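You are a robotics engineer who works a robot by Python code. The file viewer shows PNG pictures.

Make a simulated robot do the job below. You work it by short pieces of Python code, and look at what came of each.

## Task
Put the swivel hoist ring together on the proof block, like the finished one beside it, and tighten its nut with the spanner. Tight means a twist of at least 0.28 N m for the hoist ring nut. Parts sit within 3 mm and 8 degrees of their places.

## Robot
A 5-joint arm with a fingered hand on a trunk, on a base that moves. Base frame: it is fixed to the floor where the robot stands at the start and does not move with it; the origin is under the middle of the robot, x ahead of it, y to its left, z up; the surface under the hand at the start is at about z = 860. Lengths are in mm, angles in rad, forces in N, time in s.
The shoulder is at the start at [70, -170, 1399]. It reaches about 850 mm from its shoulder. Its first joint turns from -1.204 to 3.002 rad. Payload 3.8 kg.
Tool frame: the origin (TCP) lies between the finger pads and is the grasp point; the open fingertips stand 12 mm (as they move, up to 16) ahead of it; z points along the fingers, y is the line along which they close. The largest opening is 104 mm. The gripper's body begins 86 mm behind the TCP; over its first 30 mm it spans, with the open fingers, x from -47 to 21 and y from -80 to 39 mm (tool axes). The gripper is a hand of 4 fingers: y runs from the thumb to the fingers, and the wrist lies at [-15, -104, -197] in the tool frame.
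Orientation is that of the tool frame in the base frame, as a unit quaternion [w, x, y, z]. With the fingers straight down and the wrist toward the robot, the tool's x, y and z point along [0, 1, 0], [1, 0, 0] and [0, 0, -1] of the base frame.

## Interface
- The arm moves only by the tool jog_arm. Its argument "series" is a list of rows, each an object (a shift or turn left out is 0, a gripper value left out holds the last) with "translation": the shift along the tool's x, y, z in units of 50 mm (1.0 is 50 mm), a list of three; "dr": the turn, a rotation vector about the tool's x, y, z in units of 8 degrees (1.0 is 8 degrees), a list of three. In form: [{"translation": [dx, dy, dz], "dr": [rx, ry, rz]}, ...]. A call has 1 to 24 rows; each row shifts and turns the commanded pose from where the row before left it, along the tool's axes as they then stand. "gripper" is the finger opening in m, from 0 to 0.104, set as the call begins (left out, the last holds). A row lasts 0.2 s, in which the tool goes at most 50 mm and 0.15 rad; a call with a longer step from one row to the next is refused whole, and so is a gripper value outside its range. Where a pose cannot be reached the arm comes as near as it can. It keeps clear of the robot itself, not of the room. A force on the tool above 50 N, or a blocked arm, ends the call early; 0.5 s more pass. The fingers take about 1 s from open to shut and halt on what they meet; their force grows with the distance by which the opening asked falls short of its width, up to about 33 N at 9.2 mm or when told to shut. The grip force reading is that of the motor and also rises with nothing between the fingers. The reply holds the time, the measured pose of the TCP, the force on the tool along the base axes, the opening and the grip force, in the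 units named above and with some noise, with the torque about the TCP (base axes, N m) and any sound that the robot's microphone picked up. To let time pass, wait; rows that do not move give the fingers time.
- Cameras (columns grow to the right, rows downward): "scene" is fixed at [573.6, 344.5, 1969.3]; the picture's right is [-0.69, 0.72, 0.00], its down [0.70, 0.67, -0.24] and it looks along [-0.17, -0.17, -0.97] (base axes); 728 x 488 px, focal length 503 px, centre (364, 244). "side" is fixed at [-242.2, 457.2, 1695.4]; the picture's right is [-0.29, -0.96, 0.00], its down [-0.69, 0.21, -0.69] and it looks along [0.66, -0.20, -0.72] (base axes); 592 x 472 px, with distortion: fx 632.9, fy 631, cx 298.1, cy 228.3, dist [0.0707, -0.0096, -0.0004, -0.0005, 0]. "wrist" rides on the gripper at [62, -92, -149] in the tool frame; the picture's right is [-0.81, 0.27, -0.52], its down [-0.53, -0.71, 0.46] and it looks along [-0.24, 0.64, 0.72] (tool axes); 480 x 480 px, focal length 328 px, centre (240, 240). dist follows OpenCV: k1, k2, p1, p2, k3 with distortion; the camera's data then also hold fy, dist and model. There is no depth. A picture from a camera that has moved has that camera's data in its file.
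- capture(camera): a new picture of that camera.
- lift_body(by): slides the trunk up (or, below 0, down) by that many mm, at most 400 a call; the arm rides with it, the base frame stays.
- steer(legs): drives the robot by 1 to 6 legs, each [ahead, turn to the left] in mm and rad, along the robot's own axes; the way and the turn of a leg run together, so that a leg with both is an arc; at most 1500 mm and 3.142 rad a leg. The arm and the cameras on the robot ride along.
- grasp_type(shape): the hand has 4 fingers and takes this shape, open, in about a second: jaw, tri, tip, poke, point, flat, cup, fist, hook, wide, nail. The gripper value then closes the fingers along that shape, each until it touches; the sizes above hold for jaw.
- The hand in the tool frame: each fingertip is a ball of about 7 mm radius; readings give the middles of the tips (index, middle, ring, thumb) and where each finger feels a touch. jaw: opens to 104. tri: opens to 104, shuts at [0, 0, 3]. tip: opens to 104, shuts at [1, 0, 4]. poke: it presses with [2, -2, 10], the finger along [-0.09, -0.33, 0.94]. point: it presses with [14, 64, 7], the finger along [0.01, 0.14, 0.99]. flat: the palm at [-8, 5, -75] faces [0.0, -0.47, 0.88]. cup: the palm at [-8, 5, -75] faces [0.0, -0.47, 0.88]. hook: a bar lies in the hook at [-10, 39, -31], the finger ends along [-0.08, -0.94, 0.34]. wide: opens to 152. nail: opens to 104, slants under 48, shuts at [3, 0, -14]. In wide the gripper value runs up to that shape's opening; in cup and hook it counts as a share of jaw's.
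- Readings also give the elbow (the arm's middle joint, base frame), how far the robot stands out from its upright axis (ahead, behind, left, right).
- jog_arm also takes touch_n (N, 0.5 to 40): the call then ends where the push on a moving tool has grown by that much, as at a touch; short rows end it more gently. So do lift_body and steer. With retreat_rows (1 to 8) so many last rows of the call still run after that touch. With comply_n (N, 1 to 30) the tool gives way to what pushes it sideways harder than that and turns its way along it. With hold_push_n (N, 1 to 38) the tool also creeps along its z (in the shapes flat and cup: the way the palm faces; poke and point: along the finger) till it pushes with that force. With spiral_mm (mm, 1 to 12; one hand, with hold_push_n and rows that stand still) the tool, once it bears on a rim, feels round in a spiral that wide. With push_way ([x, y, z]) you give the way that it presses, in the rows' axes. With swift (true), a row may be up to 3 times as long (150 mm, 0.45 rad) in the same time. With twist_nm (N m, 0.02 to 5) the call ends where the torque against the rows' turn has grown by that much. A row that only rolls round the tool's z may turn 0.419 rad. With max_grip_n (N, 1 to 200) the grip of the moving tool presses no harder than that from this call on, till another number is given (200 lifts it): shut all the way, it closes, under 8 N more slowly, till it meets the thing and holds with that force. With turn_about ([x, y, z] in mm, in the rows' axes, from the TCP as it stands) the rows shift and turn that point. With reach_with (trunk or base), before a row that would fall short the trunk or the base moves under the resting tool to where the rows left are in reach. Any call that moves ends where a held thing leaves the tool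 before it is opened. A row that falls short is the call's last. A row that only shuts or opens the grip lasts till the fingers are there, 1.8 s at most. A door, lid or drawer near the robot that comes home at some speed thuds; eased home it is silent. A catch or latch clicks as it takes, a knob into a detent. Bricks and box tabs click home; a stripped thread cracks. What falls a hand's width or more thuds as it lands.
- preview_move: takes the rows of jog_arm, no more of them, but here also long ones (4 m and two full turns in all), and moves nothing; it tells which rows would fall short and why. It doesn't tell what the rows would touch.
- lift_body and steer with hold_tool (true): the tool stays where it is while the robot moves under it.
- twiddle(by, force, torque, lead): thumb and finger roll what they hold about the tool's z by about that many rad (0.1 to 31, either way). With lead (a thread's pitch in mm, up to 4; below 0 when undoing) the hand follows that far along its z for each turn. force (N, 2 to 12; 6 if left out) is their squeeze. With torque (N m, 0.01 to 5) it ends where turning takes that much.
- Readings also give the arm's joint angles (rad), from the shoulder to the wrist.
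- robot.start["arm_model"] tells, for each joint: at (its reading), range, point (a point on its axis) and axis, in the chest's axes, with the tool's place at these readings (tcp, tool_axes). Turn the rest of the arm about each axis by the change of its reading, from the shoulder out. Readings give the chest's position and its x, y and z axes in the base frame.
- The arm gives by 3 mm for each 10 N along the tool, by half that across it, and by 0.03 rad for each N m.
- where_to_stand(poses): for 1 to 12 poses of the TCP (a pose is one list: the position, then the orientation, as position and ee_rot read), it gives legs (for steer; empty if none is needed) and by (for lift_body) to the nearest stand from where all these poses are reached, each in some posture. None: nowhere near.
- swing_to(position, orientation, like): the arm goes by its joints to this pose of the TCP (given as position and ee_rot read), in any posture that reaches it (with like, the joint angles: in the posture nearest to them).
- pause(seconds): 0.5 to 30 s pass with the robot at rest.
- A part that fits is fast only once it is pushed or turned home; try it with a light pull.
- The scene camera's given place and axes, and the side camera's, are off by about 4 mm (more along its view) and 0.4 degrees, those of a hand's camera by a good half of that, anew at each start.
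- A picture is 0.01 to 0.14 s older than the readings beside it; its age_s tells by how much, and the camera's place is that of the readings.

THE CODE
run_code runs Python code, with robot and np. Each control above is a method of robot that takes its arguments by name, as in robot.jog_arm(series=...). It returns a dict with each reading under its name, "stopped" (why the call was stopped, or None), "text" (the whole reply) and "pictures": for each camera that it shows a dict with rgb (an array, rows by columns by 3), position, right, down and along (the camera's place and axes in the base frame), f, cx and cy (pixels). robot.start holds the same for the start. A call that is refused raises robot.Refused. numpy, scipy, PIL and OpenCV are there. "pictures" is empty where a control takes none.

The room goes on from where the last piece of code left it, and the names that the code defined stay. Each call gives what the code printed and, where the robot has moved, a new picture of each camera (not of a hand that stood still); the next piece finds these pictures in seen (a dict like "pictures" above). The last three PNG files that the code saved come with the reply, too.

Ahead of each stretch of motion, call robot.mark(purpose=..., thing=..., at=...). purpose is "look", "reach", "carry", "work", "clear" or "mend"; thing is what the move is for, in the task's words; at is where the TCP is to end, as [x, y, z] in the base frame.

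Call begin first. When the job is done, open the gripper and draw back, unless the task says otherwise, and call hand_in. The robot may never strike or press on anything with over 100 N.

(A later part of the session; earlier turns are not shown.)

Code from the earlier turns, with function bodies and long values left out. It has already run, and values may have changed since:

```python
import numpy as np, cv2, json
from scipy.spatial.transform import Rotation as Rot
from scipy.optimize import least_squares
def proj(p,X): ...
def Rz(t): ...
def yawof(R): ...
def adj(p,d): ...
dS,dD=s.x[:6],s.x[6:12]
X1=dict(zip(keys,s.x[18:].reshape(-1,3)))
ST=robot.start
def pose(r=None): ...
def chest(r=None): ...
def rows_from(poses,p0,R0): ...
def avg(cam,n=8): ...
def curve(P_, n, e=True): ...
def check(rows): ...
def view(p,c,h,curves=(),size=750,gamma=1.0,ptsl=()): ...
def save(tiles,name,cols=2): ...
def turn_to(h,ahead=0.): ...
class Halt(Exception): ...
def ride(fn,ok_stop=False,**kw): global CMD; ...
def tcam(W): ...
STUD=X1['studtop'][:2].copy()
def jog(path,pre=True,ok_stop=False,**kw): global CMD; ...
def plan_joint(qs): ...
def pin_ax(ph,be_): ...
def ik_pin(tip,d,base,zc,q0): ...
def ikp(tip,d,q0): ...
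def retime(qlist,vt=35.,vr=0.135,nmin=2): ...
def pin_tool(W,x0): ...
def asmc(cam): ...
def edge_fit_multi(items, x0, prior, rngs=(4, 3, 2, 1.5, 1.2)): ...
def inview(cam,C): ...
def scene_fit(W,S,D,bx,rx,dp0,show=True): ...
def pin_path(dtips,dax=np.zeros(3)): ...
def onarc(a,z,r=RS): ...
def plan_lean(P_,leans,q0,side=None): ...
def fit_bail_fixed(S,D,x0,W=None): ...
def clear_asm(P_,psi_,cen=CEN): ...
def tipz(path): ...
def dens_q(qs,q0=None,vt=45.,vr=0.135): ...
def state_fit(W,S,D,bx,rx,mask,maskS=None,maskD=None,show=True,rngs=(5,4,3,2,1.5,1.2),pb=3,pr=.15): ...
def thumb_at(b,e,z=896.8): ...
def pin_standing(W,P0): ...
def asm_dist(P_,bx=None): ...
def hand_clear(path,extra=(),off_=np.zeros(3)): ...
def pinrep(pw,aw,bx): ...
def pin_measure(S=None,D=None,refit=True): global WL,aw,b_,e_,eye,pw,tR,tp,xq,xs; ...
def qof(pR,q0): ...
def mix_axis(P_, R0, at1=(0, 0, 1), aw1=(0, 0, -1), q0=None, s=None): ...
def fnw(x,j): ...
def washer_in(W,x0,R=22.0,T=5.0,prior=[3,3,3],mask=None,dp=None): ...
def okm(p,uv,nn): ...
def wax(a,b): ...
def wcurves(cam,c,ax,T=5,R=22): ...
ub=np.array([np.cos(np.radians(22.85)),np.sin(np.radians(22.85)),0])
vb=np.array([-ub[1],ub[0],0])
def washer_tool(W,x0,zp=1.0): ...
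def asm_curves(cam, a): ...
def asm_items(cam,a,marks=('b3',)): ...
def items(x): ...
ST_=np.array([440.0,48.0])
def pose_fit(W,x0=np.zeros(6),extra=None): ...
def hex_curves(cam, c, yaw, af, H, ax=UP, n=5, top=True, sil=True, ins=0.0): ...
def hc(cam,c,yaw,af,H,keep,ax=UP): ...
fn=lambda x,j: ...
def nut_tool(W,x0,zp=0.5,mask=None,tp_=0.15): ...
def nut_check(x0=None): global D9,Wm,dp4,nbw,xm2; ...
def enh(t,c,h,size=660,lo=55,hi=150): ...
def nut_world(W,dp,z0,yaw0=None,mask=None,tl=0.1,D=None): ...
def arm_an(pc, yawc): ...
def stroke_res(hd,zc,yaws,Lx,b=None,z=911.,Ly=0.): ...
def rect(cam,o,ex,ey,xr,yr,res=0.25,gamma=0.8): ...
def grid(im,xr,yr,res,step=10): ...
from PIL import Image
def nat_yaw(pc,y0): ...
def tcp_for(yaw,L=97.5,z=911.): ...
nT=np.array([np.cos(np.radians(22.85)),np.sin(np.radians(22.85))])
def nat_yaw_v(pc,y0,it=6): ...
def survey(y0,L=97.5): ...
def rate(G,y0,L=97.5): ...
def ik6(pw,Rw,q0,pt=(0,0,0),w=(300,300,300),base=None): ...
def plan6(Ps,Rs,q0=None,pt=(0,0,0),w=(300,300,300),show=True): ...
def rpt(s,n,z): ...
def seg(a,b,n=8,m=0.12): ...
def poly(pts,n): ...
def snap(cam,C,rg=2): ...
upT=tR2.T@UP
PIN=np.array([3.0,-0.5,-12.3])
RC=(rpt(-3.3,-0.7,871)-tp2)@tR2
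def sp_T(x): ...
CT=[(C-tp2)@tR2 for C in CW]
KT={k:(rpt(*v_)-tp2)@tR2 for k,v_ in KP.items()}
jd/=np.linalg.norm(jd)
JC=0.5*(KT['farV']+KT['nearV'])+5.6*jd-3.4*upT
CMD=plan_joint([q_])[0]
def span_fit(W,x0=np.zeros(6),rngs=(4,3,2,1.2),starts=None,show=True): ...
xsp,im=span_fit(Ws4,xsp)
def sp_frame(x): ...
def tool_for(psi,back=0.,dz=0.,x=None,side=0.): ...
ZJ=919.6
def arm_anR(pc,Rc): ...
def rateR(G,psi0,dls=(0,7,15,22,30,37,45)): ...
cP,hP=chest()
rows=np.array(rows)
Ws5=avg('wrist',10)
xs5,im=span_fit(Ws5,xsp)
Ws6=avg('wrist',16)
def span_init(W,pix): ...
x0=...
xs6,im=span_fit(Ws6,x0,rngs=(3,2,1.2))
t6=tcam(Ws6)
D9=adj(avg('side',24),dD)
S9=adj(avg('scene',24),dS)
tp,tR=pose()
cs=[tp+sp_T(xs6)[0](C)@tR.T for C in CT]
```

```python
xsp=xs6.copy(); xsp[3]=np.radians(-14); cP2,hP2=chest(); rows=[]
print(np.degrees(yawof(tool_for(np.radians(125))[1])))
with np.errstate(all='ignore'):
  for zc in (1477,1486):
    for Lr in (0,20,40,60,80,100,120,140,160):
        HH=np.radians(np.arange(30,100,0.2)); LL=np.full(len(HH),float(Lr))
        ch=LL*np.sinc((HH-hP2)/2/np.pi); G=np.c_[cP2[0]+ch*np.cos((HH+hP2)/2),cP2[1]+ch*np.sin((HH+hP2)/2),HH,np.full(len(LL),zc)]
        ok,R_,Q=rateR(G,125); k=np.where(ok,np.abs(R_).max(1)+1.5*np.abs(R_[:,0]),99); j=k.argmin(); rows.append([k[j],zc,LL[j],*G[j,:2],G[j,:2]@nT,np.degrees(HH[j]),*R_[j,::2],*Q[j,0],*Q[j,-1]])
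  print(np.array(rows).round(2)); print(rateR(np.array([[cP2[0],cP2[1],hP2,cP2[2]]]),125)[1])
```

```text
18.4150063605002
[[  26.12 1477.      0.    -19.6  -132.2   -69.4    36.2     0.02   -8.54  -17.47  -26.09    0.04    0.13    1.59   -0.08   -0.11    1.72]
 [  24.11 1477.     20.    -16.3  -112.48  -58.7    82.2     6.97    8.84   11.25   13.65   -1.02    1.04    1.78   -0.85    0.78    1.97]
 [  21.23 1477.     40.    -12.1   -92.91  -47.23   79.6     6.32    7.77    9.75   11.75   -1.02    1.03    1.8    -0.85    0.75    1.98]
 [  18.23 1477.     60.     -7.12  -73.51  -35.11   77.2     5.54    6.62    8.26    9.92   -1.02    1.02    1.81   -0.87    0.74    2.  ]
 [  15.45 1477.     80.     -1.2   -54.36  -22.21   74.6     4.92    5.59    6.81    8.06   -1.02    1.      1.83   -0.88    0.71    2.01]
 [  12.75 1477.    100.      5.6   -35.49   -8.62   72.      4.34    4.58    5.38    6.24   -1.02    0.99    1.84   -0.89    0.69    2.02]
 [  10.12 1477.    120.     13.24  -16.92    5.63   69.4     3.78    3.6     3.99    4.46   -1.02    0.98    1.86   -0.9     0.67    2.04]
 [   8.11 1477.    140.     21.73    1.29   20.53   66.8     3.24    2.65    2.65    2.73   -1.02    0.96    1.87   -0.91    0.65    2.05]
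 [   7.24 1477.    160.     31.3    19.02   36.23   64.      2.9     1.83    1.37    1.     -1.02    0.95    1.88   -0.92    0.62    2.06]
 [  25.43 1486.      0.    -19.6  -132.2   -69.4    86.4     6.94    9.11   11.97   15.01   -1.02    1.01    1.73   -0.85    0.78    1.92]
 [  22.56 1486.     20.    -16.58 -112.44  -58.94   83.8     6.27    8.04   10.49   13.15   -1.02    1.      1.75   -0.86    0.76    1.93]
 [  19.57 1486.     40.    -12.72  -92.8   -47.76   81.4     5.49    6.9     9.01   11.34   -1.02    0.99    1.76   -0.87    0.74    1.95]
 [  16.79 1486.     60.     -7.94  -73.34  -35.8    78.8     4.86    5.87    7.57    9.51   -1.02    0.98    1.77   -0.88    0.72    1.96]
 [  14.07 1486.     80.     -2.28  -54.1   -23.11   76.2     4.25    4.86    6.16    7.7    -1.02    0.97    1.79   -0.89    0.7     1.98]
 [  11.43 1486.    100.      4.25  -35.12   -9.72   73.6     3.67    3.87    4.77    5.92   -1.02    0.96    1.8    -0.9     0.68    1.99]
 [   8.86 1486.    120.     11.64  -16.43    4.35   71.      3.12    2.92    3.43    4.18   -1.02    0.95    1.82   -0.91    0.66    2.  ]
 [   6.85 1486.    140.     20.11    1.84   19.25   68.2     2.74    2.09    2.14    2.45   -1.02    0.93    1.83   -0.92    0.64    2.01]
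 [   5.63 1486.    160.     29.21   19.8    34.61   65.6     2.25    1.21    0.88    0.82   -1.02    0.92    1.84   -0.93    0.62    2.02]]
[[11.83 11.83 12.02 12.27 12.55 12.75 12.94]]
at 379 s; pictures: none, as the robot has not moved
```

```python
def tool_for(psi,back=0.,dz=0.,x=None,side=0.,pitch=0.,roll=0.):
    jc,F=sp_frame(xsp if x is None else x); Rs=Rz(psi)@Rot.from_rotvec([0,pitch,0]).as_matrix()@Rot.from_rotvec([roll,0,0]).as_matrix(); Rw=Rs@F.T
    p=np.r_[ST_,ZJ+dz]-back*Rz(psi)[:,0]+side*Rz(psi)[:,1]; return p-Rw@jc,Rw,p
def rateR(G,psi0,pitch=0.,dls=(0,7,15,22,30,37,45),q1min=-1.04):
    c,s=np.cos(G[:,2]),np.sin(G[:,2]); Rb=np.zeros((len(G),3,3)); Rb[:,0,0]=c;Rb[:,0,1]=s;Rb[:,1,0]=-s;Rb[:,1,1]=c;Rb[:,2,2]=1; R_=[];Q=[]
    for dl in dls:
        p,Rw,_=tool_for(np.radians(psi0-dl),pitch=np.radians(pitch)); o=arm_anR((Rb@(p-np.c_[G[:,:2],G[:,3]])[...,None])[...,0],Rb@Rw); R_.append(o[3]); Q.append(np.stack(o[:3],1))
    R_=np.array(R_).T; Q=np.array(Q).transpose(1,0,2)
    return np.isfinite(R_).all(1)&(Q[...,0].min(1)>q1min)&(Q[...,2].max(1)<2.38)&(Q[...,1].min(1)>0),R_,Q
rows=[]
with np.errstate(all='ignore'):
  for psi0 in (125,65,185):
   for pit in (-4,0,4):
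    for Lr in (-60,0,40,80,120,150):
        HH=np.radians(np.arange(10,125,0.25)); LL=np.full(len(HH),float(Lr)); zc=1485
        ch=LL*np.sinc((HH-hP2)/2/np.pi); G=np.c_[cP2[0]+ch*np.cos((HH+hP2)/2),cP2[1]+ch*np.sin((HH+hP2)/2),HH,np.full(len(LL),zc)]
        ok,R_,Q=rateR(G,psi0,pit); k=np.where(ok&(G[:,:2]@nT<30),0.5*np.abs(R_[:,:5]).max(1)+1.5*np.abs(R_[:,0]),99); j=k.argmin(); rows.append([k[j],psi0,pit,LL[j],*G[j,:2],np.degrees(HH[j]),*R_[j,::2],*Q[j,0],*Q[j,-1]])
rows=np.array(rows); print(rows[np.argsort(rows[:,0])][:24].round(2))
```

```text
[[   0.42   65.      0.    120.     18.82  -18.88   63.75    0.01   -0.81   -0.12    2.6    -0.71    0.45    2.04   -0.45    0.24    1.97]
 [   0.52   65.     -4.    120.     15.87  -17.79   66.75    0.07   -0.78   -0.43    1.82   -0.8     0.49    2.02   -0.51    0.26    1.98]
 [   0.53   65.      0.    150.     28.42    9.45   63.75    0.01   -0.13    1.01    4.02   -0.81    0.48    2.05   -0.54    0.26    2.01]
 [   0.72   65.      0.     80.      5.52  -56.47   64.5     0.03   -1.31   -0.88    1.74   -0.6     0.42    2.     -0.34    0.21    1.9 ]
 [   0.78   65.      4.     40.     -7.2   -94.27   65.     -0.15   -0.54    1.09    4.8    -0.44    0.38    1.95   -0.2     0.22    1.8 ]
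 [   0.78   65.      4.     80.      6.17  -56.72   63.5    -0.16   -0.49    1.08    4.74   -0.54    0.4     2.     -0.3     0.23    1.89]
 [   0.8    65.      4.      0.    -19.6  -132.2    66.75   -0.06   -0.37    1.41    5.2    -0.34    0.37    1.88   -0.1     0.22    1.71]
 [   0.84   65.      0.    -60.    -35.85 -189.89   69.75   -0.07   -1.46   -0.68    2.24   -0.25    0.36    1.78    0.01    0.21    1.57]
 [   0.87   65.      0.      0.    -19.6  -132.2    67.25    0.07   -1.51   -0.99    1.76   -0.39    0.38    1.89   -0.13    0.2     1.73]
 [   0.89   65.      0.     40.     -7.45  -94.18   65.75    0.07   -1.48   -1.07    1.58   -0.49    0.4     1.95   -0.24    0.21    1.82]
 [   0.97   65.      4.    120.     20.03  -19.36   62.5     0.07    0.05    1.74    5.45   -0.65    0.43    2.04   -0.41    0.25    1.96]
 [   0.99   65.     -4.    150.     22.88   11.44   68.25   -0.07    0.36    1.78    4.82   -0.91    0.53    2.02   -0.62    0.31    2.02]
 [   1.08   65.      4.    -60.    -35.97 -189.85   69.5    -0.09   -0.14    1.89    5.79   -0.2     0.36    1.76    0.05    0.23    1.55]
 [   1.2    65.     -4.     80.      4.38  -56.05   66.25   -0.01   -1.94   -2.33   -0.53   -0.67    0.45    1.99   -0.39    0.21    1.91]
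 [   1.55   65.     -4.    -60.    -35.47 -190.01   70.5     0.03   -2.54   -2.92   -0.92   -0.3     0.38    1.8    -0.02    0.19    1.59]
 [   1.57   65.     -4.     40.     -7.86  -94.04   67.      0.06   -2.35   -2.96   -1.23   -0.55    0.42    1.95   -0.28    0.2     1.83]
 [   1.72   65.     -4.      0.    -19.6  -132.2    68.25    0.12   -2.48   -3.07   -1.26   -0.45    0.4     1.9    -0.17    0.19    1.75]
 [   3.14  125.      4.    150.     23.2    11.33   68.      1.24    1.63    2.57    3.79   -1.04    0.93    1.88   -0.92    0.65    2.04]
 [   3.66  125.      0.    150.     23.51   11.23   67.75    1.83    1.27    1.44    1.89   -1.04    0.94    1.83   -0.94    0.64    2.02]
 [   5.23   65.      4.    150.     28.42    9.45   63.75    1.8     2.72    5.08    9.21   -0.77    0.48    2.07   -0.51    0.31    2.01]
 [   5.47  125.     -4.    150.     24.12   11.02   67.25    2.73    1.04    0.28   -0.15   -1.03    0.93    1.78   -0.96    0.63    1.99]
 [   5.68  125.     -4.    120.     11.14  -16.29   71.5     2.84    1.8     1.71    1.95   -1.04    0.95    1.76   -0.95    0.66    1.97]
 [   5.77  125.      0.    120.     11.14  -16.29   71.5     2.71    2.71    3.42    4.38   -1.03    0.96    1.82   -0.92    0.67    2.  ]
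 [   6.03  125.      4.    120.     10.63  -16.14   72.      2.36    3.4     4.97    6.8    -1.04    0.96    1.86   -0.9     0.68    2.02]]
at 379 s; pictures: none, as the robot has not moved
```

```python
for hd,pit in ((78.8,0),(78.8,6),(78.8,-4),(67.2,0),(67.0,2)):
    base=(np.r_[cP2[:2],cP2[2]],np.radians(hd)); q=np.array([-0.4,0.4,1.9,-1.6,2.0]); print('heading',hd,'pitch',pit)
    for back,dz,dl in ((36,25,0),(32,0,0),(0,0,0),(0,0,15),(0,0,30),(0,0,45),(0,0,60),(32,0,30),(32,0,45)):
        p,Rw,pj=tool_for(np.radians(65-dl),back,dz,pitch=np.radians(pit)); q,e,d=ik6(pj,Rw,q,pt=sp_frame(xsp)[0],base=base); print('  ',back,dz,dl,q,e.round(1),round(d,2),p.round(0))
```

```text
heading 78.8 pitch 0
   36 25 0 [-0.74  0.53  2.08 -1.6   2.43] [-5.6  5.1 -1.5] 0.03 [365. -58. 937.]
   32 0 0 [-0.69  0.5   1.99 -1.54  2.39] [-4.8  4.1 -1.2] 0.02 [366. -55. 912.]
   0 0 0 [-0.59  0.49  1.94 -1.59  2.34] [-5.7  4.4 -1.2] 0.03 [380. -26. 912.]
   0 0 15 [-0.49  0.41  1.91 -1.73  2.51] [-5.2  5.3 -1.8] 0.03 [363.  -8. 912.]
   0 0 30 [-0.39  0.34  1.86 -1.83  2.7 ] [-4.8  7.  -3. ] 0.03 [351.  14. 912.]
   0 0 45 [-0.29  0.29  1.78 -1.89  2.91] [-4.   9.6 -4.8] 0.04 [345.  38. 912.]
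   0 0 60 [-0.22  0.27  1.7  -1.95  3.  ] [ -5.3   9.  -12.9] 0.05 [346.  63. 912.]
   32 0 30 [-0.46  0.31  1.93 -1.83  2.72] [-3.6  5.5 -2.4] 0.03 [325.  -4. 912.]
   32 0 45 [-0.35  0.25  1.85 -1.9   2.92] [-2.8  7.5 -3.8] 0.03 [315.  27. 912.]
heading 78.8 pitch 6
   36 25 0 [-0.66  0.51  2.08 -1.77  2.35] [-8.1  6.  -1.2] 0.04 [365. -59. 946.]
   32 0 0 [-0.63  0.48  1.99 -1.7   2.31] [-7.1  5.  -1.1] 0.03 [366. -55. 921.]
   0 0 0 [-0.53  0.48  1.94 -1.75  2.27] [-7.8  4.9 -0.9] 0.03 [380. -26. 921.]
   0 0 15 [-0.43  0.4   1.89 -1.86  2.45] [-7.8  6.8 -2. ] 0.04 [363.  -8. 921.]
   0 0 30 [-0.34  0.34  1.83 -1.94  2.65] [-7.6  9.6 -3.8] 0.05 [351.  14. 921.]
   0 0 45 [-0.26  0.29  1.75 -1.96  2.86] [-6.5 13.2 -6.4] 0.05 [345.  38. 921.]
   0 0 60 [-0.19  0.26  1.67 -1.99  3.  ] [ -6.2  14.8 -13.1] 0.06 [346.  63. 921.]
   32 0 30 [-0.42  0.31  1.91 -1.93  2.67] [-6.1  8.3 -3.4] 0.04 [325.  -4. 921.]
   32 0 45 [-0.31  0.25  1.83 -1.98  2.88] [-5.  11.3 -5.6] 0.05 [315.  27. 921.]
heading 78.8 pitch -4
   36 25 0 [-0.78  0.55  2.08 -1.49  2.48] [-3.9  4.1 -1.4] 0.02 [365. -58. 930.]
   32 0 0 [-0.73  0.51  1.98 -1.44  2.43] [-3.3  3.1 -1.1] 0.02 [367. -54. 905.]
   0 0 0 [-0.63  0.5   1.94 -1.49  2.39] [-4.2  3.6 -1.2] 0.02 [380. -25. 905.]
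   0 0 15 [-0.53  0.41  1.92 -1.64  2.55] [-3.6  4.  -1.5] 0.02 [363.  -7. 905.]
   0 0 30 [-0.42  0.35  1.87 -1.76  2.74] [-3.2  5.1 -2.2] 0.02 [352.  15. 905.]
   0 0 45 [-0.32  0.29  1.79 -1.84  2.94] [-2.6  7.  -3.6] 0.03 [346.  39. 905.]
   0 0 60 [-0.23  0.27  1.72 -1.93  3.  ] [ -4.7   5.2 -12.7] 0.04 [347.  63. 905.]
   32 0 30 [-0.49  0.31  1.94 -1.76  2.75] [-2.   3.4 -1.5] 0.02 [326.  -4. 905.]
   32 0 45 [-0.37  0.25  1.87 -1.86  2.94] [-1.6  4.8 -2.5] 0.02 [316.  28. 905.]
heading 67.2 pitch 0
   36 25 0 [-0.52  0.43  2.07 -1.72  2.09] [-1.7  0.8 -0. ] 0.01 [365. -58. 937.]
   32 0 0 [-0.5   0.4   1.98 -1.64  2.06] [-0.6  0.3 -0. ] 0.0 [366. -55. 912.]
   0 0 0 [-0.4   0.39  1.92 -1.68  2.02] [-0.3  0.1  0. ] 0.0 [380. -26. 912.]
   0 0 15 [-0.32  0.31  1.89 -1.81  2.22] [ 0.5 -0.3  0.1] 0.0 [363.  -8. 912.]
   0 0 30 [-0.23  0.25  1.84 -1.91  2.44] [ 0.3 -0.3  0.1] 0.0 [351.  14. 912.]
   0 0 45 [-0.14  0.19  1.75 -1.97  2.67] [-0.6  0.9 -0.4] 0.0 [345.  38. 912.]
   0 0 60 [-0.04  0.15  1.65 -1.99  2.92] [-1.2  3.5 -1.9] 0.01 [346.  63. 912.]
   32 0 30 [-0.31  0.22  1.92 -1.91  2.45] [ 1.2 -1.2  0.4] 0.01 [325.  -4. 912.]
   32 0 45 [-0.2   0.15  1.84 -1.99  2.69] [ 0.5 -0.7  0.3] 0.0 [315.  27. 912.]
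heading 67.0 pitch 2
   36 25 0 [-0.49  0.42  2.07 -1.77  2.06] [-1.8  0.8  0. ] 0.01 [365. -59. 940.]
   32 0 0 [-0.47  0.4   1.98 -1.7   2.04] [-0.7  0.3 -0. ] 0.0 [366. -55. 915.]
   0 0 0 [-0.37  0.38  1.92 -1.73  2.  ] [-0.4  0.1  0. ] 0.0 [380. -26. 915.]
   0 0 15 [-0.29  0.31  1.88 -1.85  2.2 ] [ 0.2 -0.1  0. ] 0.0 [363.  -8. 915.]
   0 0 30 [-0.21  0.24  1.83 -1.95  2.42] [-0.3  0.2 -0.1] 0.0 [351.  14. 915.]
   0 0 45 [-0.12  0.19  1.74 -2.    2.66] [-1.2  1.8 -0.8] 0.01 [345.  38. 915.]
   0 0 60 [-0.04  0.15  1.64 -2.01  2.9 ] [-1.3  4.8 -2.6] 0.02 [346.  63. 915.]
   32 0 30 [-0.29  0.22  1.91 -1.95  2.44] [ 0.7 -0.7  0.2] 0.0 [325.  -4. 915.]
   32 0 45 [-0.19  0.15  1.83 -2.01  2.67] [ 0.4  0.4 -0.2] 0.0 [315.  27. 915.]
at 379 s; pictures: none, as the robot has not moved
```

```python
H2=np.radians(67.2); base2=(cP2.copy(),H2); jc,F=sp_frame(xsp)
def to_now(p,R): Rr=Rz(hP2-H2); return cP2+Rr@(p-cP2),Rr@R
p1,R1,pj=tool_for(np.radians(65),36,27); p1,R1=to_now(p1,R1); print(p1,np.degrees(yawof(R1)))
n=18; P_=curve([CMD[0],CMD[0]+[-110,-40,18],p1+[100,40,16],p1],n)
Ls=np.cumsum(np.linalg.norm(np.diff(np.vstack([CMD[0],P_]),axis=0),axis=1)); s=Ls/Ls[-1]
from scipy.spatial.transform import Slerp
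Rs=Slerp([0,1],Rot.from_matrix([CMD[1],R1]))(s).as_matrix()
path,qs=plan6(P_,Rs,w=(300,300,120))
for (p,R),q in zip(path,qs):
    u=R@F[:,2]; print(p.round(0),'yaw %.0f'%np.degrees(yawof(R)),'spanner roll %.1f pitch %.1f'%(np.degrees(np.arcsin((R@F[:,1])[2])),np.degrees(np.arcsin((R@F[:,0])[2]))),q,'jaw',(p+R@jc).round(0),'ring',(p+R@sp_T(xsp)[0](RC)).round(0))
qq=[];q=qs[-1]
for back,dz,dl in [(34,12,0),(32,0,0),(0,0,0)]+[(0,0,d_) for d_ in range(7,57,7)]:
    p,Rw,pj=tool_for(np.radians(65-dl),back,dz); q,e,d=ik6(pj,Rw,q,pt=jc,base=base2); qq.append(q)
print(check(rows_from(path,*CMD))); print(robot.preview_move(series=rows_from(path[1::2]+plan_joint(qq),*CMD))['text'])
```

```text
[342.01  17.41 938.62] -29.989297393574766
orient. resid [[-0.4, -0.2, 0.8], [-1.0, -0.4, 1.5], [-1.7, -0.5, 2.1], [-2.4, -0.7, 2.5], [-3.2, -0.7, 2.6], [-4.0, -0.7, 2.4], [-4.8, -0.5, 2.0], [-5.3, -0.3, 1.2], [-5.7, 0.0, 0.3], [-5.8, 0.3, -0.7], [-5.6, 0.6, -1.6], [-5.3, 0.8, -2.3], [-4.7, 0.9, -2.8], [-4.1, 1.0, -3.0], [-3.4, 0.9, -2.9], [-2.7, 0.8, -2.6], [-2.1, 0.7, -2.2], [-1.6, 0.5, -1.8]]
[649. 171. 933.] yaw -7 spanner roll -14.2 pitch -4.3 [ 0.24  0.66  0.96 -1.1   1.36] jaw [654. 266. 939.] ring [635.  66. 949.]
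[636. 165. 935.] yaw -9 spanner roll -14.2 pitch -4.4 [ 0.19  0.66  1.04 -1.17  1.41] jaw [644. 260. 941.] ring [619.  61. 951.]
[620. 159. 937.] yaw -10 spanner roll -14.1 pitch -4.4 [ 0.14  0.66  1.14 -1.24  1.47] jaw [631. 253. 943.] ring [600.  55. 953.]
[603. 151. 939.] yaw -12 spanner roll -14.1 pitch -4.4 [ 0.08  0.65  1.23 -1.31  1.53] jaw [617. 245. 945.] ring [579.  48. 955.]
[584. 142. 941.] yaw -14 spanner roll -14.0 pitch -4.4 [ 0.03  0.65  1.33 -1.38  1.58] jaw [601. 236. 948.] ring [558.  39. 957.]
[564. 132. 943.] yaw -15 spanner roll -13.9 pitch -4.2 [-0.03  0.65  1.43 -1.45  1.64] jaw [583. 225. 950.] ring [535.  30. 959.]
[543. 121. 945.] yaw -16 spanner roll -13.7 pitch -3.9 [-0.09  0.64  1.52 -1.5   1.69] jaw [564. 214. 952.] ring [512.  20. 961.]
[522. 110. 946.] yaw -17 spanner roll -13.4 pitch -3.5 [-0.15  0.63  1.61 -1.55  1.75] jaw [544. 202. 954.] ring [490.   9. 961.]
[500.  98. 947.] yaw -18 spanner roll -12.8 pitch -3.0 [-0.21  0.62  1.7  -1.59  1.79] jaw [524. 190. 956.] ring [467.  -3. 962.]
[479.  86. 948.] yaw -19 spanner roll -12.0 pitch -2.4 [-0.27  0.61  1.78 -1.62  1.84] jaw [504. 177. 957.] ring [444. -15. 962.]
[457.  74. 948.] yaw -19 spanner roll -11.0 pitch -1.7 [-0.32  0.6   1.85 -1.64  1.88] jaw [484. 165. 958.] ring [421. -26. 961.]
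[437.  63. 947.] yaw -20 spanner roll -9.8 pitch -1.1 [-0.37  0.58  1.91 -1.66  1.92] jaw [465. 153. 958.] ring [399. -37. 960.]
[417.  52. 947.] yaw -21 spanner roll -8.4 pitch -0.5 [-0.41  0.56  1.96 -1.67  1.96] jaw [447. 142. 957.] ring [378. -47. 959.]
[398.  43. 945.] yaw -23 spanner roll -7.0 pitch -0.1 [-0.45  0.53  2.   -1.68  1.99] jaw [430. 132. 956.] ring [357. -55. 958.]
[381.  35. 944.] yaw -24 spanner roll -5.5 pitch 0.2 [-0.48  0.51  2.03 -1.69  2.01] jaw [416. 123. 954.] ring [338. -63. 956.]
[366.  27. 942.] yaw -25 spanner roll -4.1 pitch 0.4 [-0.5   0.48  2.06 -1.7   2.04] jaw [403. 115. 952.] ring [321. -69. 955.]
[353.  22. 940.] yaw -27 spanner roll -2.8 pitch 0.5 [-0.52  0.46  2.08 -1.7   2.05] jaw [392. 108. 950.] ring [306. -74. 954.]
[342.  17. 939.] yaw -28 spanner roll -1.8 pitch 0.5 [-0.53  0.44  2.09 -1.71  2.07] jaw [383. 103. 948.] ring [294. -77. 952.]
True
every row is in reach
fingertips at the last pose, as now bent (base frame): [[302.0, 110.0, 921.0], [289.0, 116.0, 963.0], [270.0, 116.0, 970.0], [298.0, 138.0, 928.0]]
at 379 s; pictures: scene, wrist, side
```

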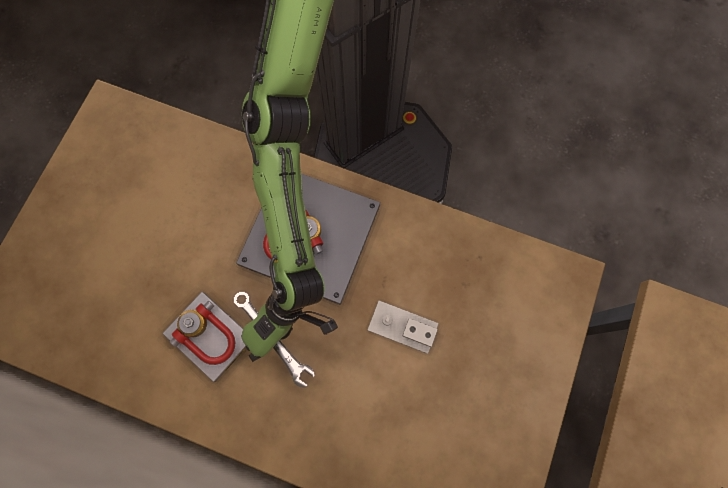

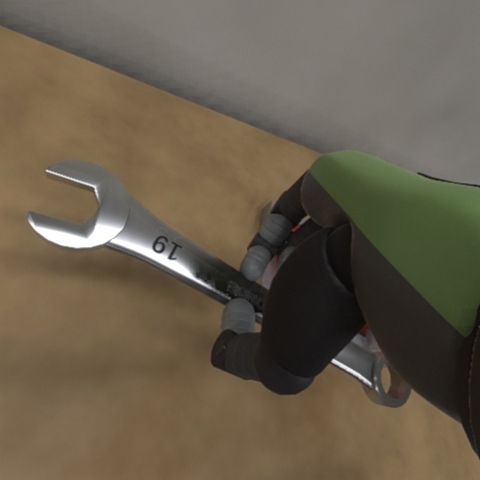

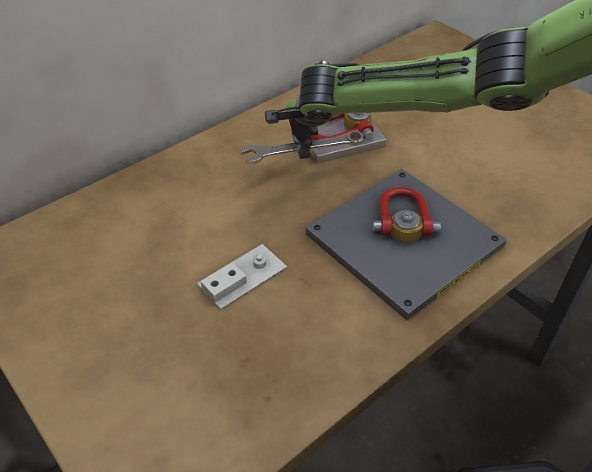

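```python
n=23; u=np.arange(1,n+1)/n; u=0.7*(3*u*u-2*u**3)+0.3*u
Pd=curve([CMD[0],CMD[0]+[-110,-40,18],p1+[100,40,16],p1],400,e=False); P_=Pd[np.clip((u*400).astype(int)-1,0,399)]
path,qs=plan6(P_,Slerp([0,1],Rot.from_matrix([CMD[1],R1]))(u).as_matrix(),w=(300,300,120),show=False)
r=jog(path)
Ws7=avg('wrist',16); xs7,im=span_fit(Ws7,xsp); save([im],'a.png',cols=1)
```

```text
clock: 383.9 | position: [339.4, 19.3, 942.7] | force: [0.2, -0.3, -1.4] | ft_torque: [-0.05, 0.02, 0.0] | grip_width: 10.6 | gripper_force: 9.9 | fingertips: [[3.2, 12.0, -13.2], [-7.5, -1.9, -58.7], [-26.1, -4.3, -64.3], [1.4, -15.4, -14.5]] | touch: [[2.5, 7.7, -11.7], -, -, [0.1, -11.1, -5.3]] | joint angles: [-0.518, 0.433, 0.0, 2.1, 0.0, -1.747, 2.061]
   cmd [342.    17.41 938.61] fk [339.65  20.05 943.4 ] yaw -28.7
spanner shift [-3.26 -2.04  2.52] roll,pitch,yaw [-1.84  1.71 -3.2 ] rms 0.50 jaw centre [ 91.56  -9.46 -11.78] ring [-109.34    1.1   -11.6 ]
at 384 s; pictures: scene, wrist, side, a.png
```

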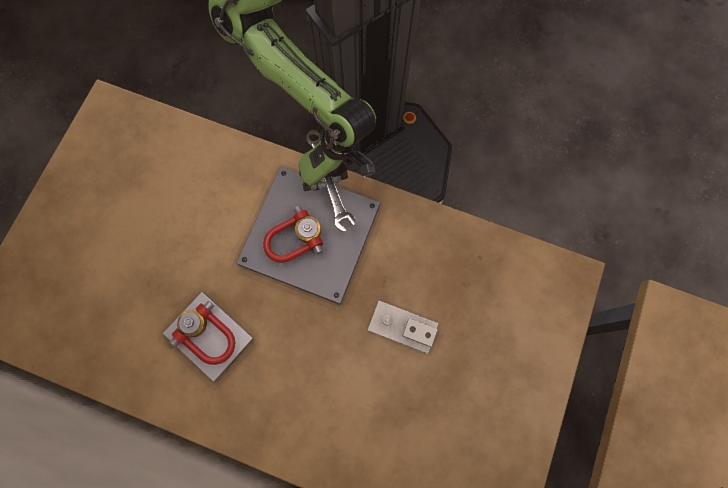

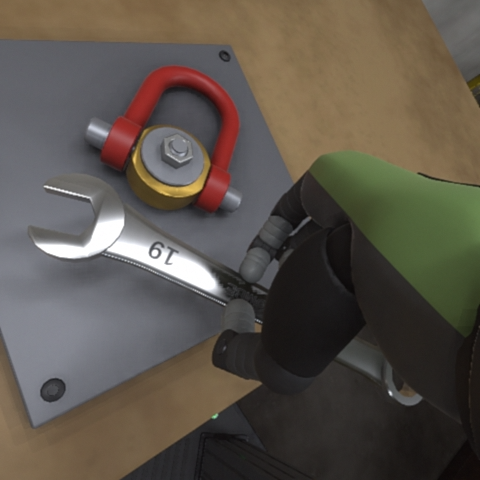

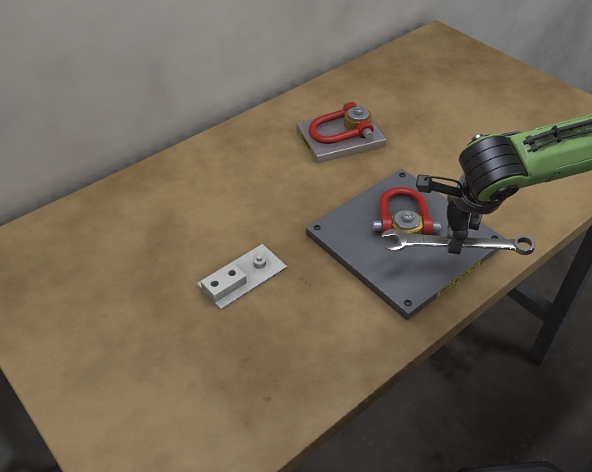

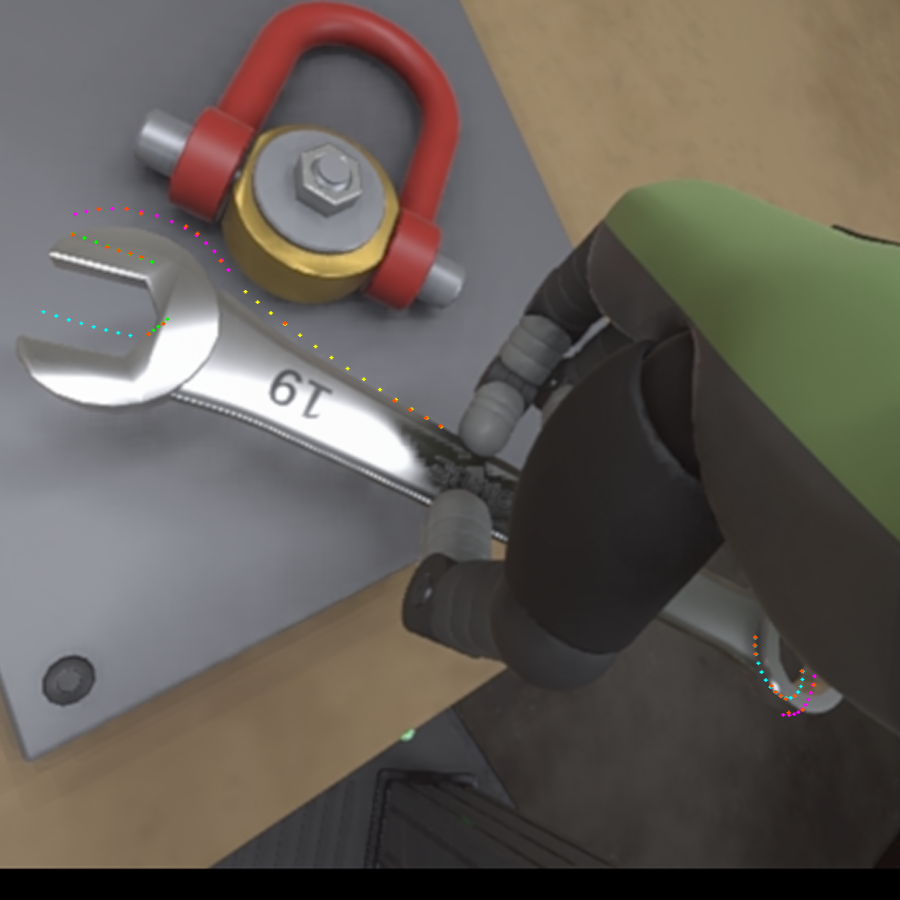

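```python
x0=span_init(Ws7,{'farT':(51,255),'farV':(148,279),'apex':(157,322),'nearV':(118,357),'nearT':(22,338),'ring':(806,652)})
xs7,im=span_fit(Ws7,x0,rngs=(3,2,1.2)); t7=tcam(Ws7); D9=adj(avg('side',32),dD); S9=adj(avg('scene',24),dS); tp,tR=pose()
cs=[tp+sp_T(xs7)[0](C)@tR.T for C in CT]; jc7,F7=sp_frame(xs7); print('world jaw',tp+tR@jc7,'roll %.1f pitch %.1f'%(np.degrees(np.arcsin((tR@F7[:,1])[2])),np.degrees(np.arcsin((tR@F7[:,0])[2]))),'ring top',tp+tR@sp_T(xs7)[0](RC))
save([im],'a.png',cols=1)
save([view(t7,(245,290),45,[],size=660,gamma=0.7),view(D9,proj(D9,tp+[0,0,10])[0],85,cs,size=660,gamma=0.8),view(D9,proj(D9,tp+[0,0,10])[0],20,[],size=660,gamma=0.7)],'b.png',cols=3)
```

```text
init [ 0.48 -1.02  3.2 ] [-16.22  -7.25  -2.55] 2.8030029499318516
spanner shift [ 0.05 -0.72  3.91] roll,pitch,yaw [-16.9   -6.27  -2.78] rms 0.40 jaw centre [94.3  -5.65  3.26] ring [-104.83   -1.48  -25.04]
world jaw [379.36 104.95 941.17] roll -3.0 pitch -6.2 ring top [292.46 -74.63 967.01]
at 384 s; pictures: a.png, b.png
```

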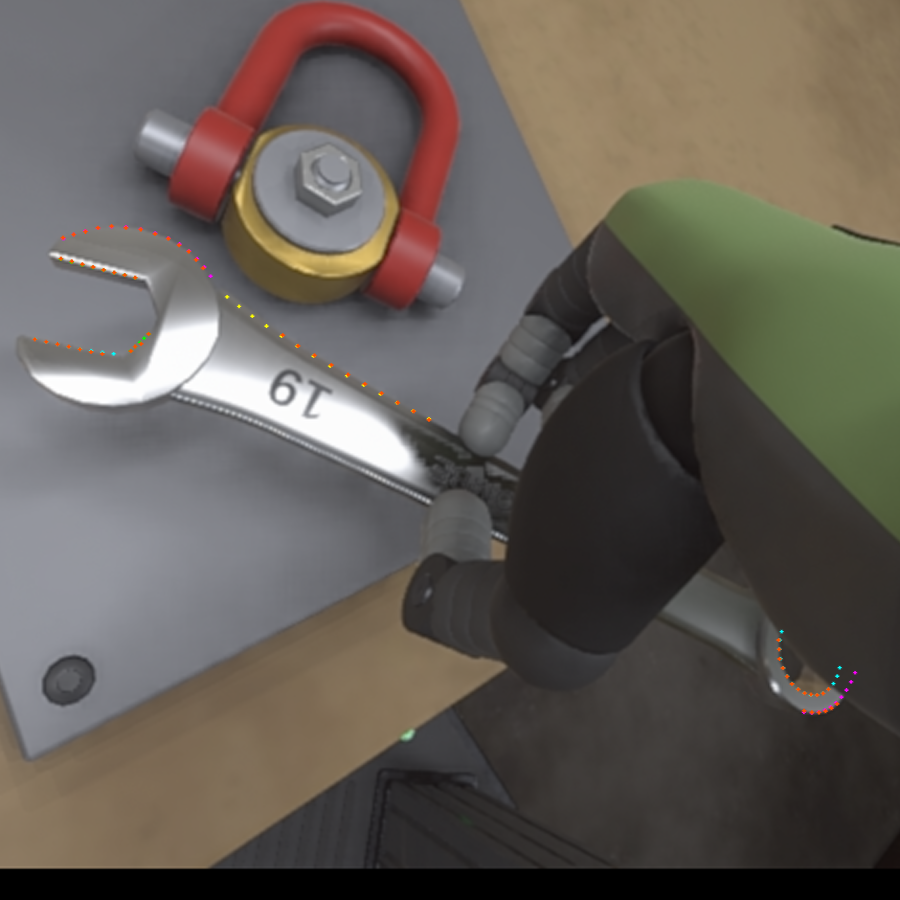

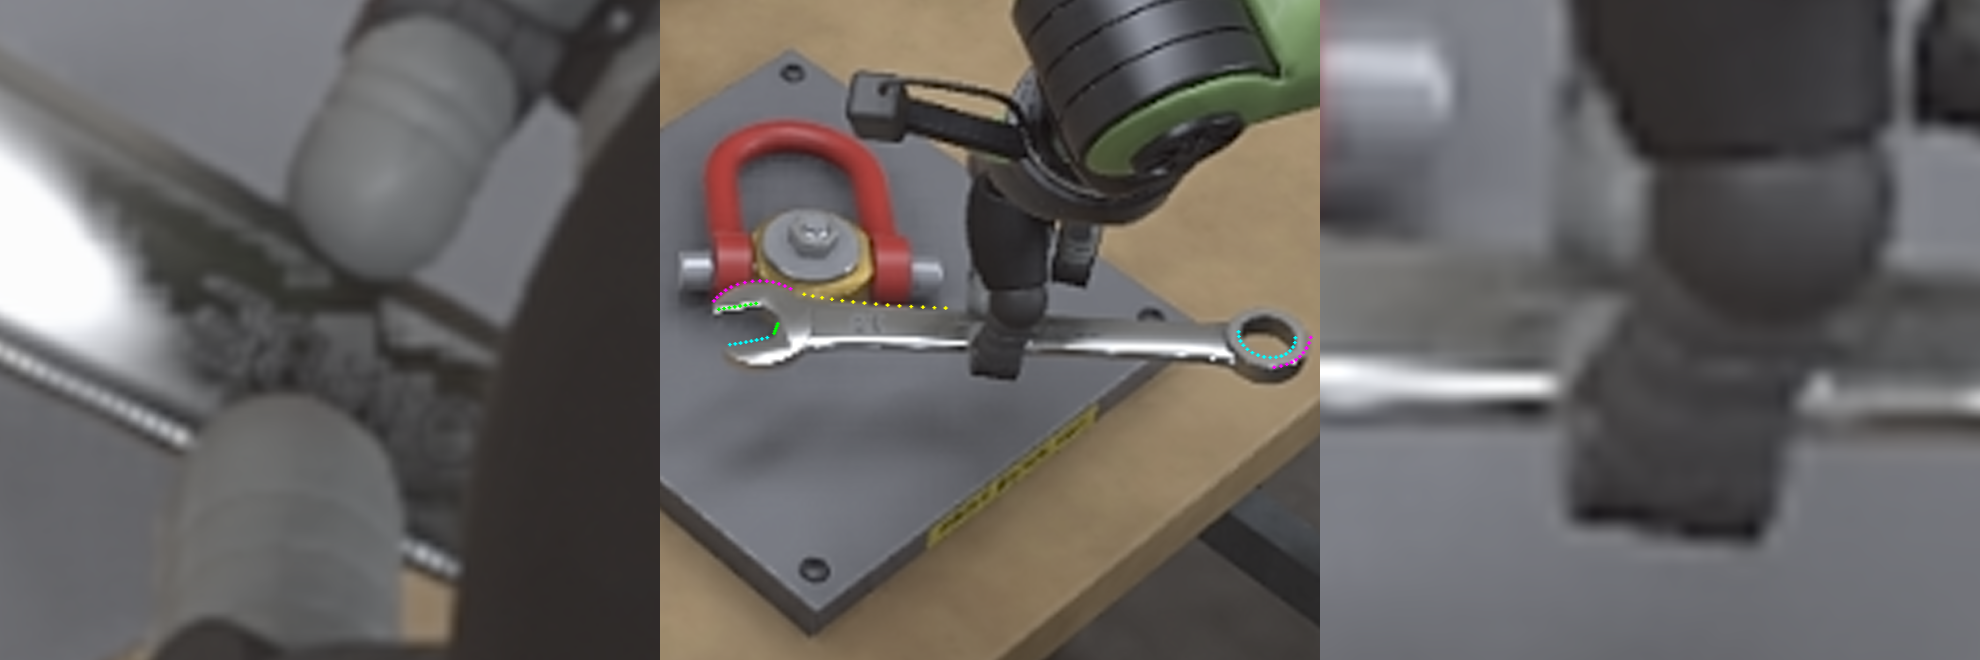

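```python
xsp=xs7.copy()
# spanner body frame: origin at ring centre on the mid-plane, x along the handle to the jaw, z up (all in the reference tool frame)
RM=RC-5.7*upT; hx=JC-RM; LS=np.linalg.norm(hx); hx/=LS; hz=upT-hx*(hx@upT); hz/=np.linalg.norm(hz); FB0=np.stack([hx,np.cross(hz,hx),hz],1)
CB=[(C-RM)@FB0 for C in CT]; KB={k:(v_-RM)@FB0 for k,v_ in KT.items()}; JB=(JC-RM)@FB0; jdB=jd@FB0; print('length',LS,'pinch at',(PIN-RM)@FB0,'jaw dir',np.degrees(np.arctan2(jdB[1],jdB[0])),KB)
def body_in_tool(x):
    T,R=sp_T(x); return T(RM),R@FB0
def Rbody(az,slope=0.,roll=0.): return Rz(az)@Rot.from_rotvec([0,slope,0]).as_matrix()@Rot.from_rotvec([roll,0,0]).as_matrix()
FT3=np.array([[1,0,0],[0,-1,0],[0,0,-1.]])   # body axes in the tool for a square grip
ring_w=np.r_[STUD,0]+15*ub+90*vb; slope=np.radians(6.3)
ring_w[2]=879.6+5.7+15*np.sin(slope)
q=np.array([-0.1,0.25,1.7,-0.9,0.4])
for az in (128,132,136,140,144,148):
    Rb=Rbody(np.radians(az),slope); g=ring_w+Rb@np.array([109,0,0]); q,e,d=ik6(g,Rb@FT3.T,q,pt=(0,0,3.5))
    o,Fb=body_in_tool(xsp); q2_,e2,d2=ik6(ring_w,Rb@Fb.T,q,pt=o); print(az,g.round(0),'tri',q,e.round(1),'| now',q2_,e2.round(1),'jaw',(ring_w+Rb@JB).round(0))
print([X1['tray%d'%i] for i in (1,2,3,4)])
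```

```text
length 201.03583956797377 pinch at [108.96  -2.01   0.6 ] jaw dir 14.705820902356113 {'farV': array([198.4 , -10.86,   3.38]), 'farT': array([218.61,  -5.75,   3.27]), 'apex': array([191.32,  -2.55,   3.31]), 'nearV': array([192.78,   8.02,   3.32]), 'nearT': array([212.87,  13.48,   3.21])}
128 [352. 223. 875.] tri [-0.1   0.28  1.55 -1.04  0.72] [ 8.6  8.5 -5.9] | now [ 0.01  0.26  1.43 -1.2   0.8 ] [-0.5 -0.5  0.2] jaw [296. 295. 865.]
132 [346. 218. 875.] tri [-0.13  0.28  1.58 -1.01  0.66] [ 7.4  8.1 -5.6] | now [-0.01  0.26  1.45 -1.19  0.74] [-0.8 -0.9  0.5] jaw [285. 286. 865.]
136 [341. 212. 875.] tri [-0.16  0.27  1.6  -0.97  0.6 ] [ 6.2  7.6 -5.2] | now [-0.03  0.25  1.47 -1.17  0.68] [-1.1 -1.3  0.8] jaw [275. 276. 865.]
140 [336. 207. 875.] tri [-0.19  0.27  1.63 -0.94  0.55] [ 5.   6.9 -4.7] | now [-0.05  0.25  1.49 -1.16  0.61] [-1.4 -1.9  1.1] jaw [266. 266. 865.]
144 [331. 201. 875.] tri [-0.22  0.27  1.65 -0.91  0.49] [ 3.9  6.  -4.1] | now [-0.07  0.24  1.51 -1.14  0.55] [-1.6 -2.5  1.5] jaw [257. 255. 865.]
148 [327. 195. 875.] tri [-0.25  0.27  1.67 -0.88  0.44] [ 2.9  5.  -3.5] | now [-0.1   0.24  1.53 -1.13  0.49] [-1.8 -3.2  2. ] jaw [249. 243. 865.]
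[array([441.24, 266.06, 861.94]), array([505.31, 292.97, 862.71]), array([451.25, 421.55, 860.88]), array([386.59, 394.02, 860.93])]
at 384 s; pictures: none, as the robot has not moved
```

```python
Sx=adj(avg('scene'),dS); Dx=adj(avg('side'),dD); Wx=avg('wrist')
Image.fromarray(cv2.resize(Sx['rgb'],None,fx=2,fy=2,interpolation=cv2.INTER_CUBIC)).save('s.png')
Image.fromarray(cv2.resize(Dx['rgb'],None,fx=2,fy=2,interpolation=cv2.INTER_CUBIC)).save('d.png')
Image.fromarray(cv2.resize(Wx['rgb'],None,fx=2,fy=2,interpolation=cv2.INTER_CUBIC)).save('w.png')
print(ST['text'])
```

```text
clock: 383.9
position: [339.4, 19.3, 942.7]
ee_rot: [-0.097, 0.855, 0.506, -0.055]
force: [0.2, -0.3, -1.4]
ft_torque: [-0.05, 0.02, 0.0]
grip_width: 10.6
gripper_force: 9.9
shape: nail
fingertips: [[3.2, 12.0, -13.2], [-7.5, -1.9, -58.7], [-26.1, -4.3, -64.3], [1.4, -15.4, -14.5]]
touch: [[2.5, 7.7, -11.7], -, -, [0.1, -11.1, -5.3]]
joint angles: [-0.518, 0.433, 0.0, 2.1, 0.0, -1.747, 2.061]
elbow: [274.2, -248.3, 1196.6]
joints allow a turn about the tool's z of: [0.0, 0.0]
trunk travel left (down, up): [-929.0, 11.0]
robot x, y, heading: [-20.0, -127.7, 1.377]
stands out: [317.0, 272.0, 309.0, 386.0]
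chest position: [-20.0, -131.7, 1476.9]
chest axes: [[0.1943, 0.9809, 0.0], [-0.9809, 0.1943, 0.0004], [0.0004, -0.0001, 1.0]]
at 384 s; pictures: s.png, d.png, w.png
```

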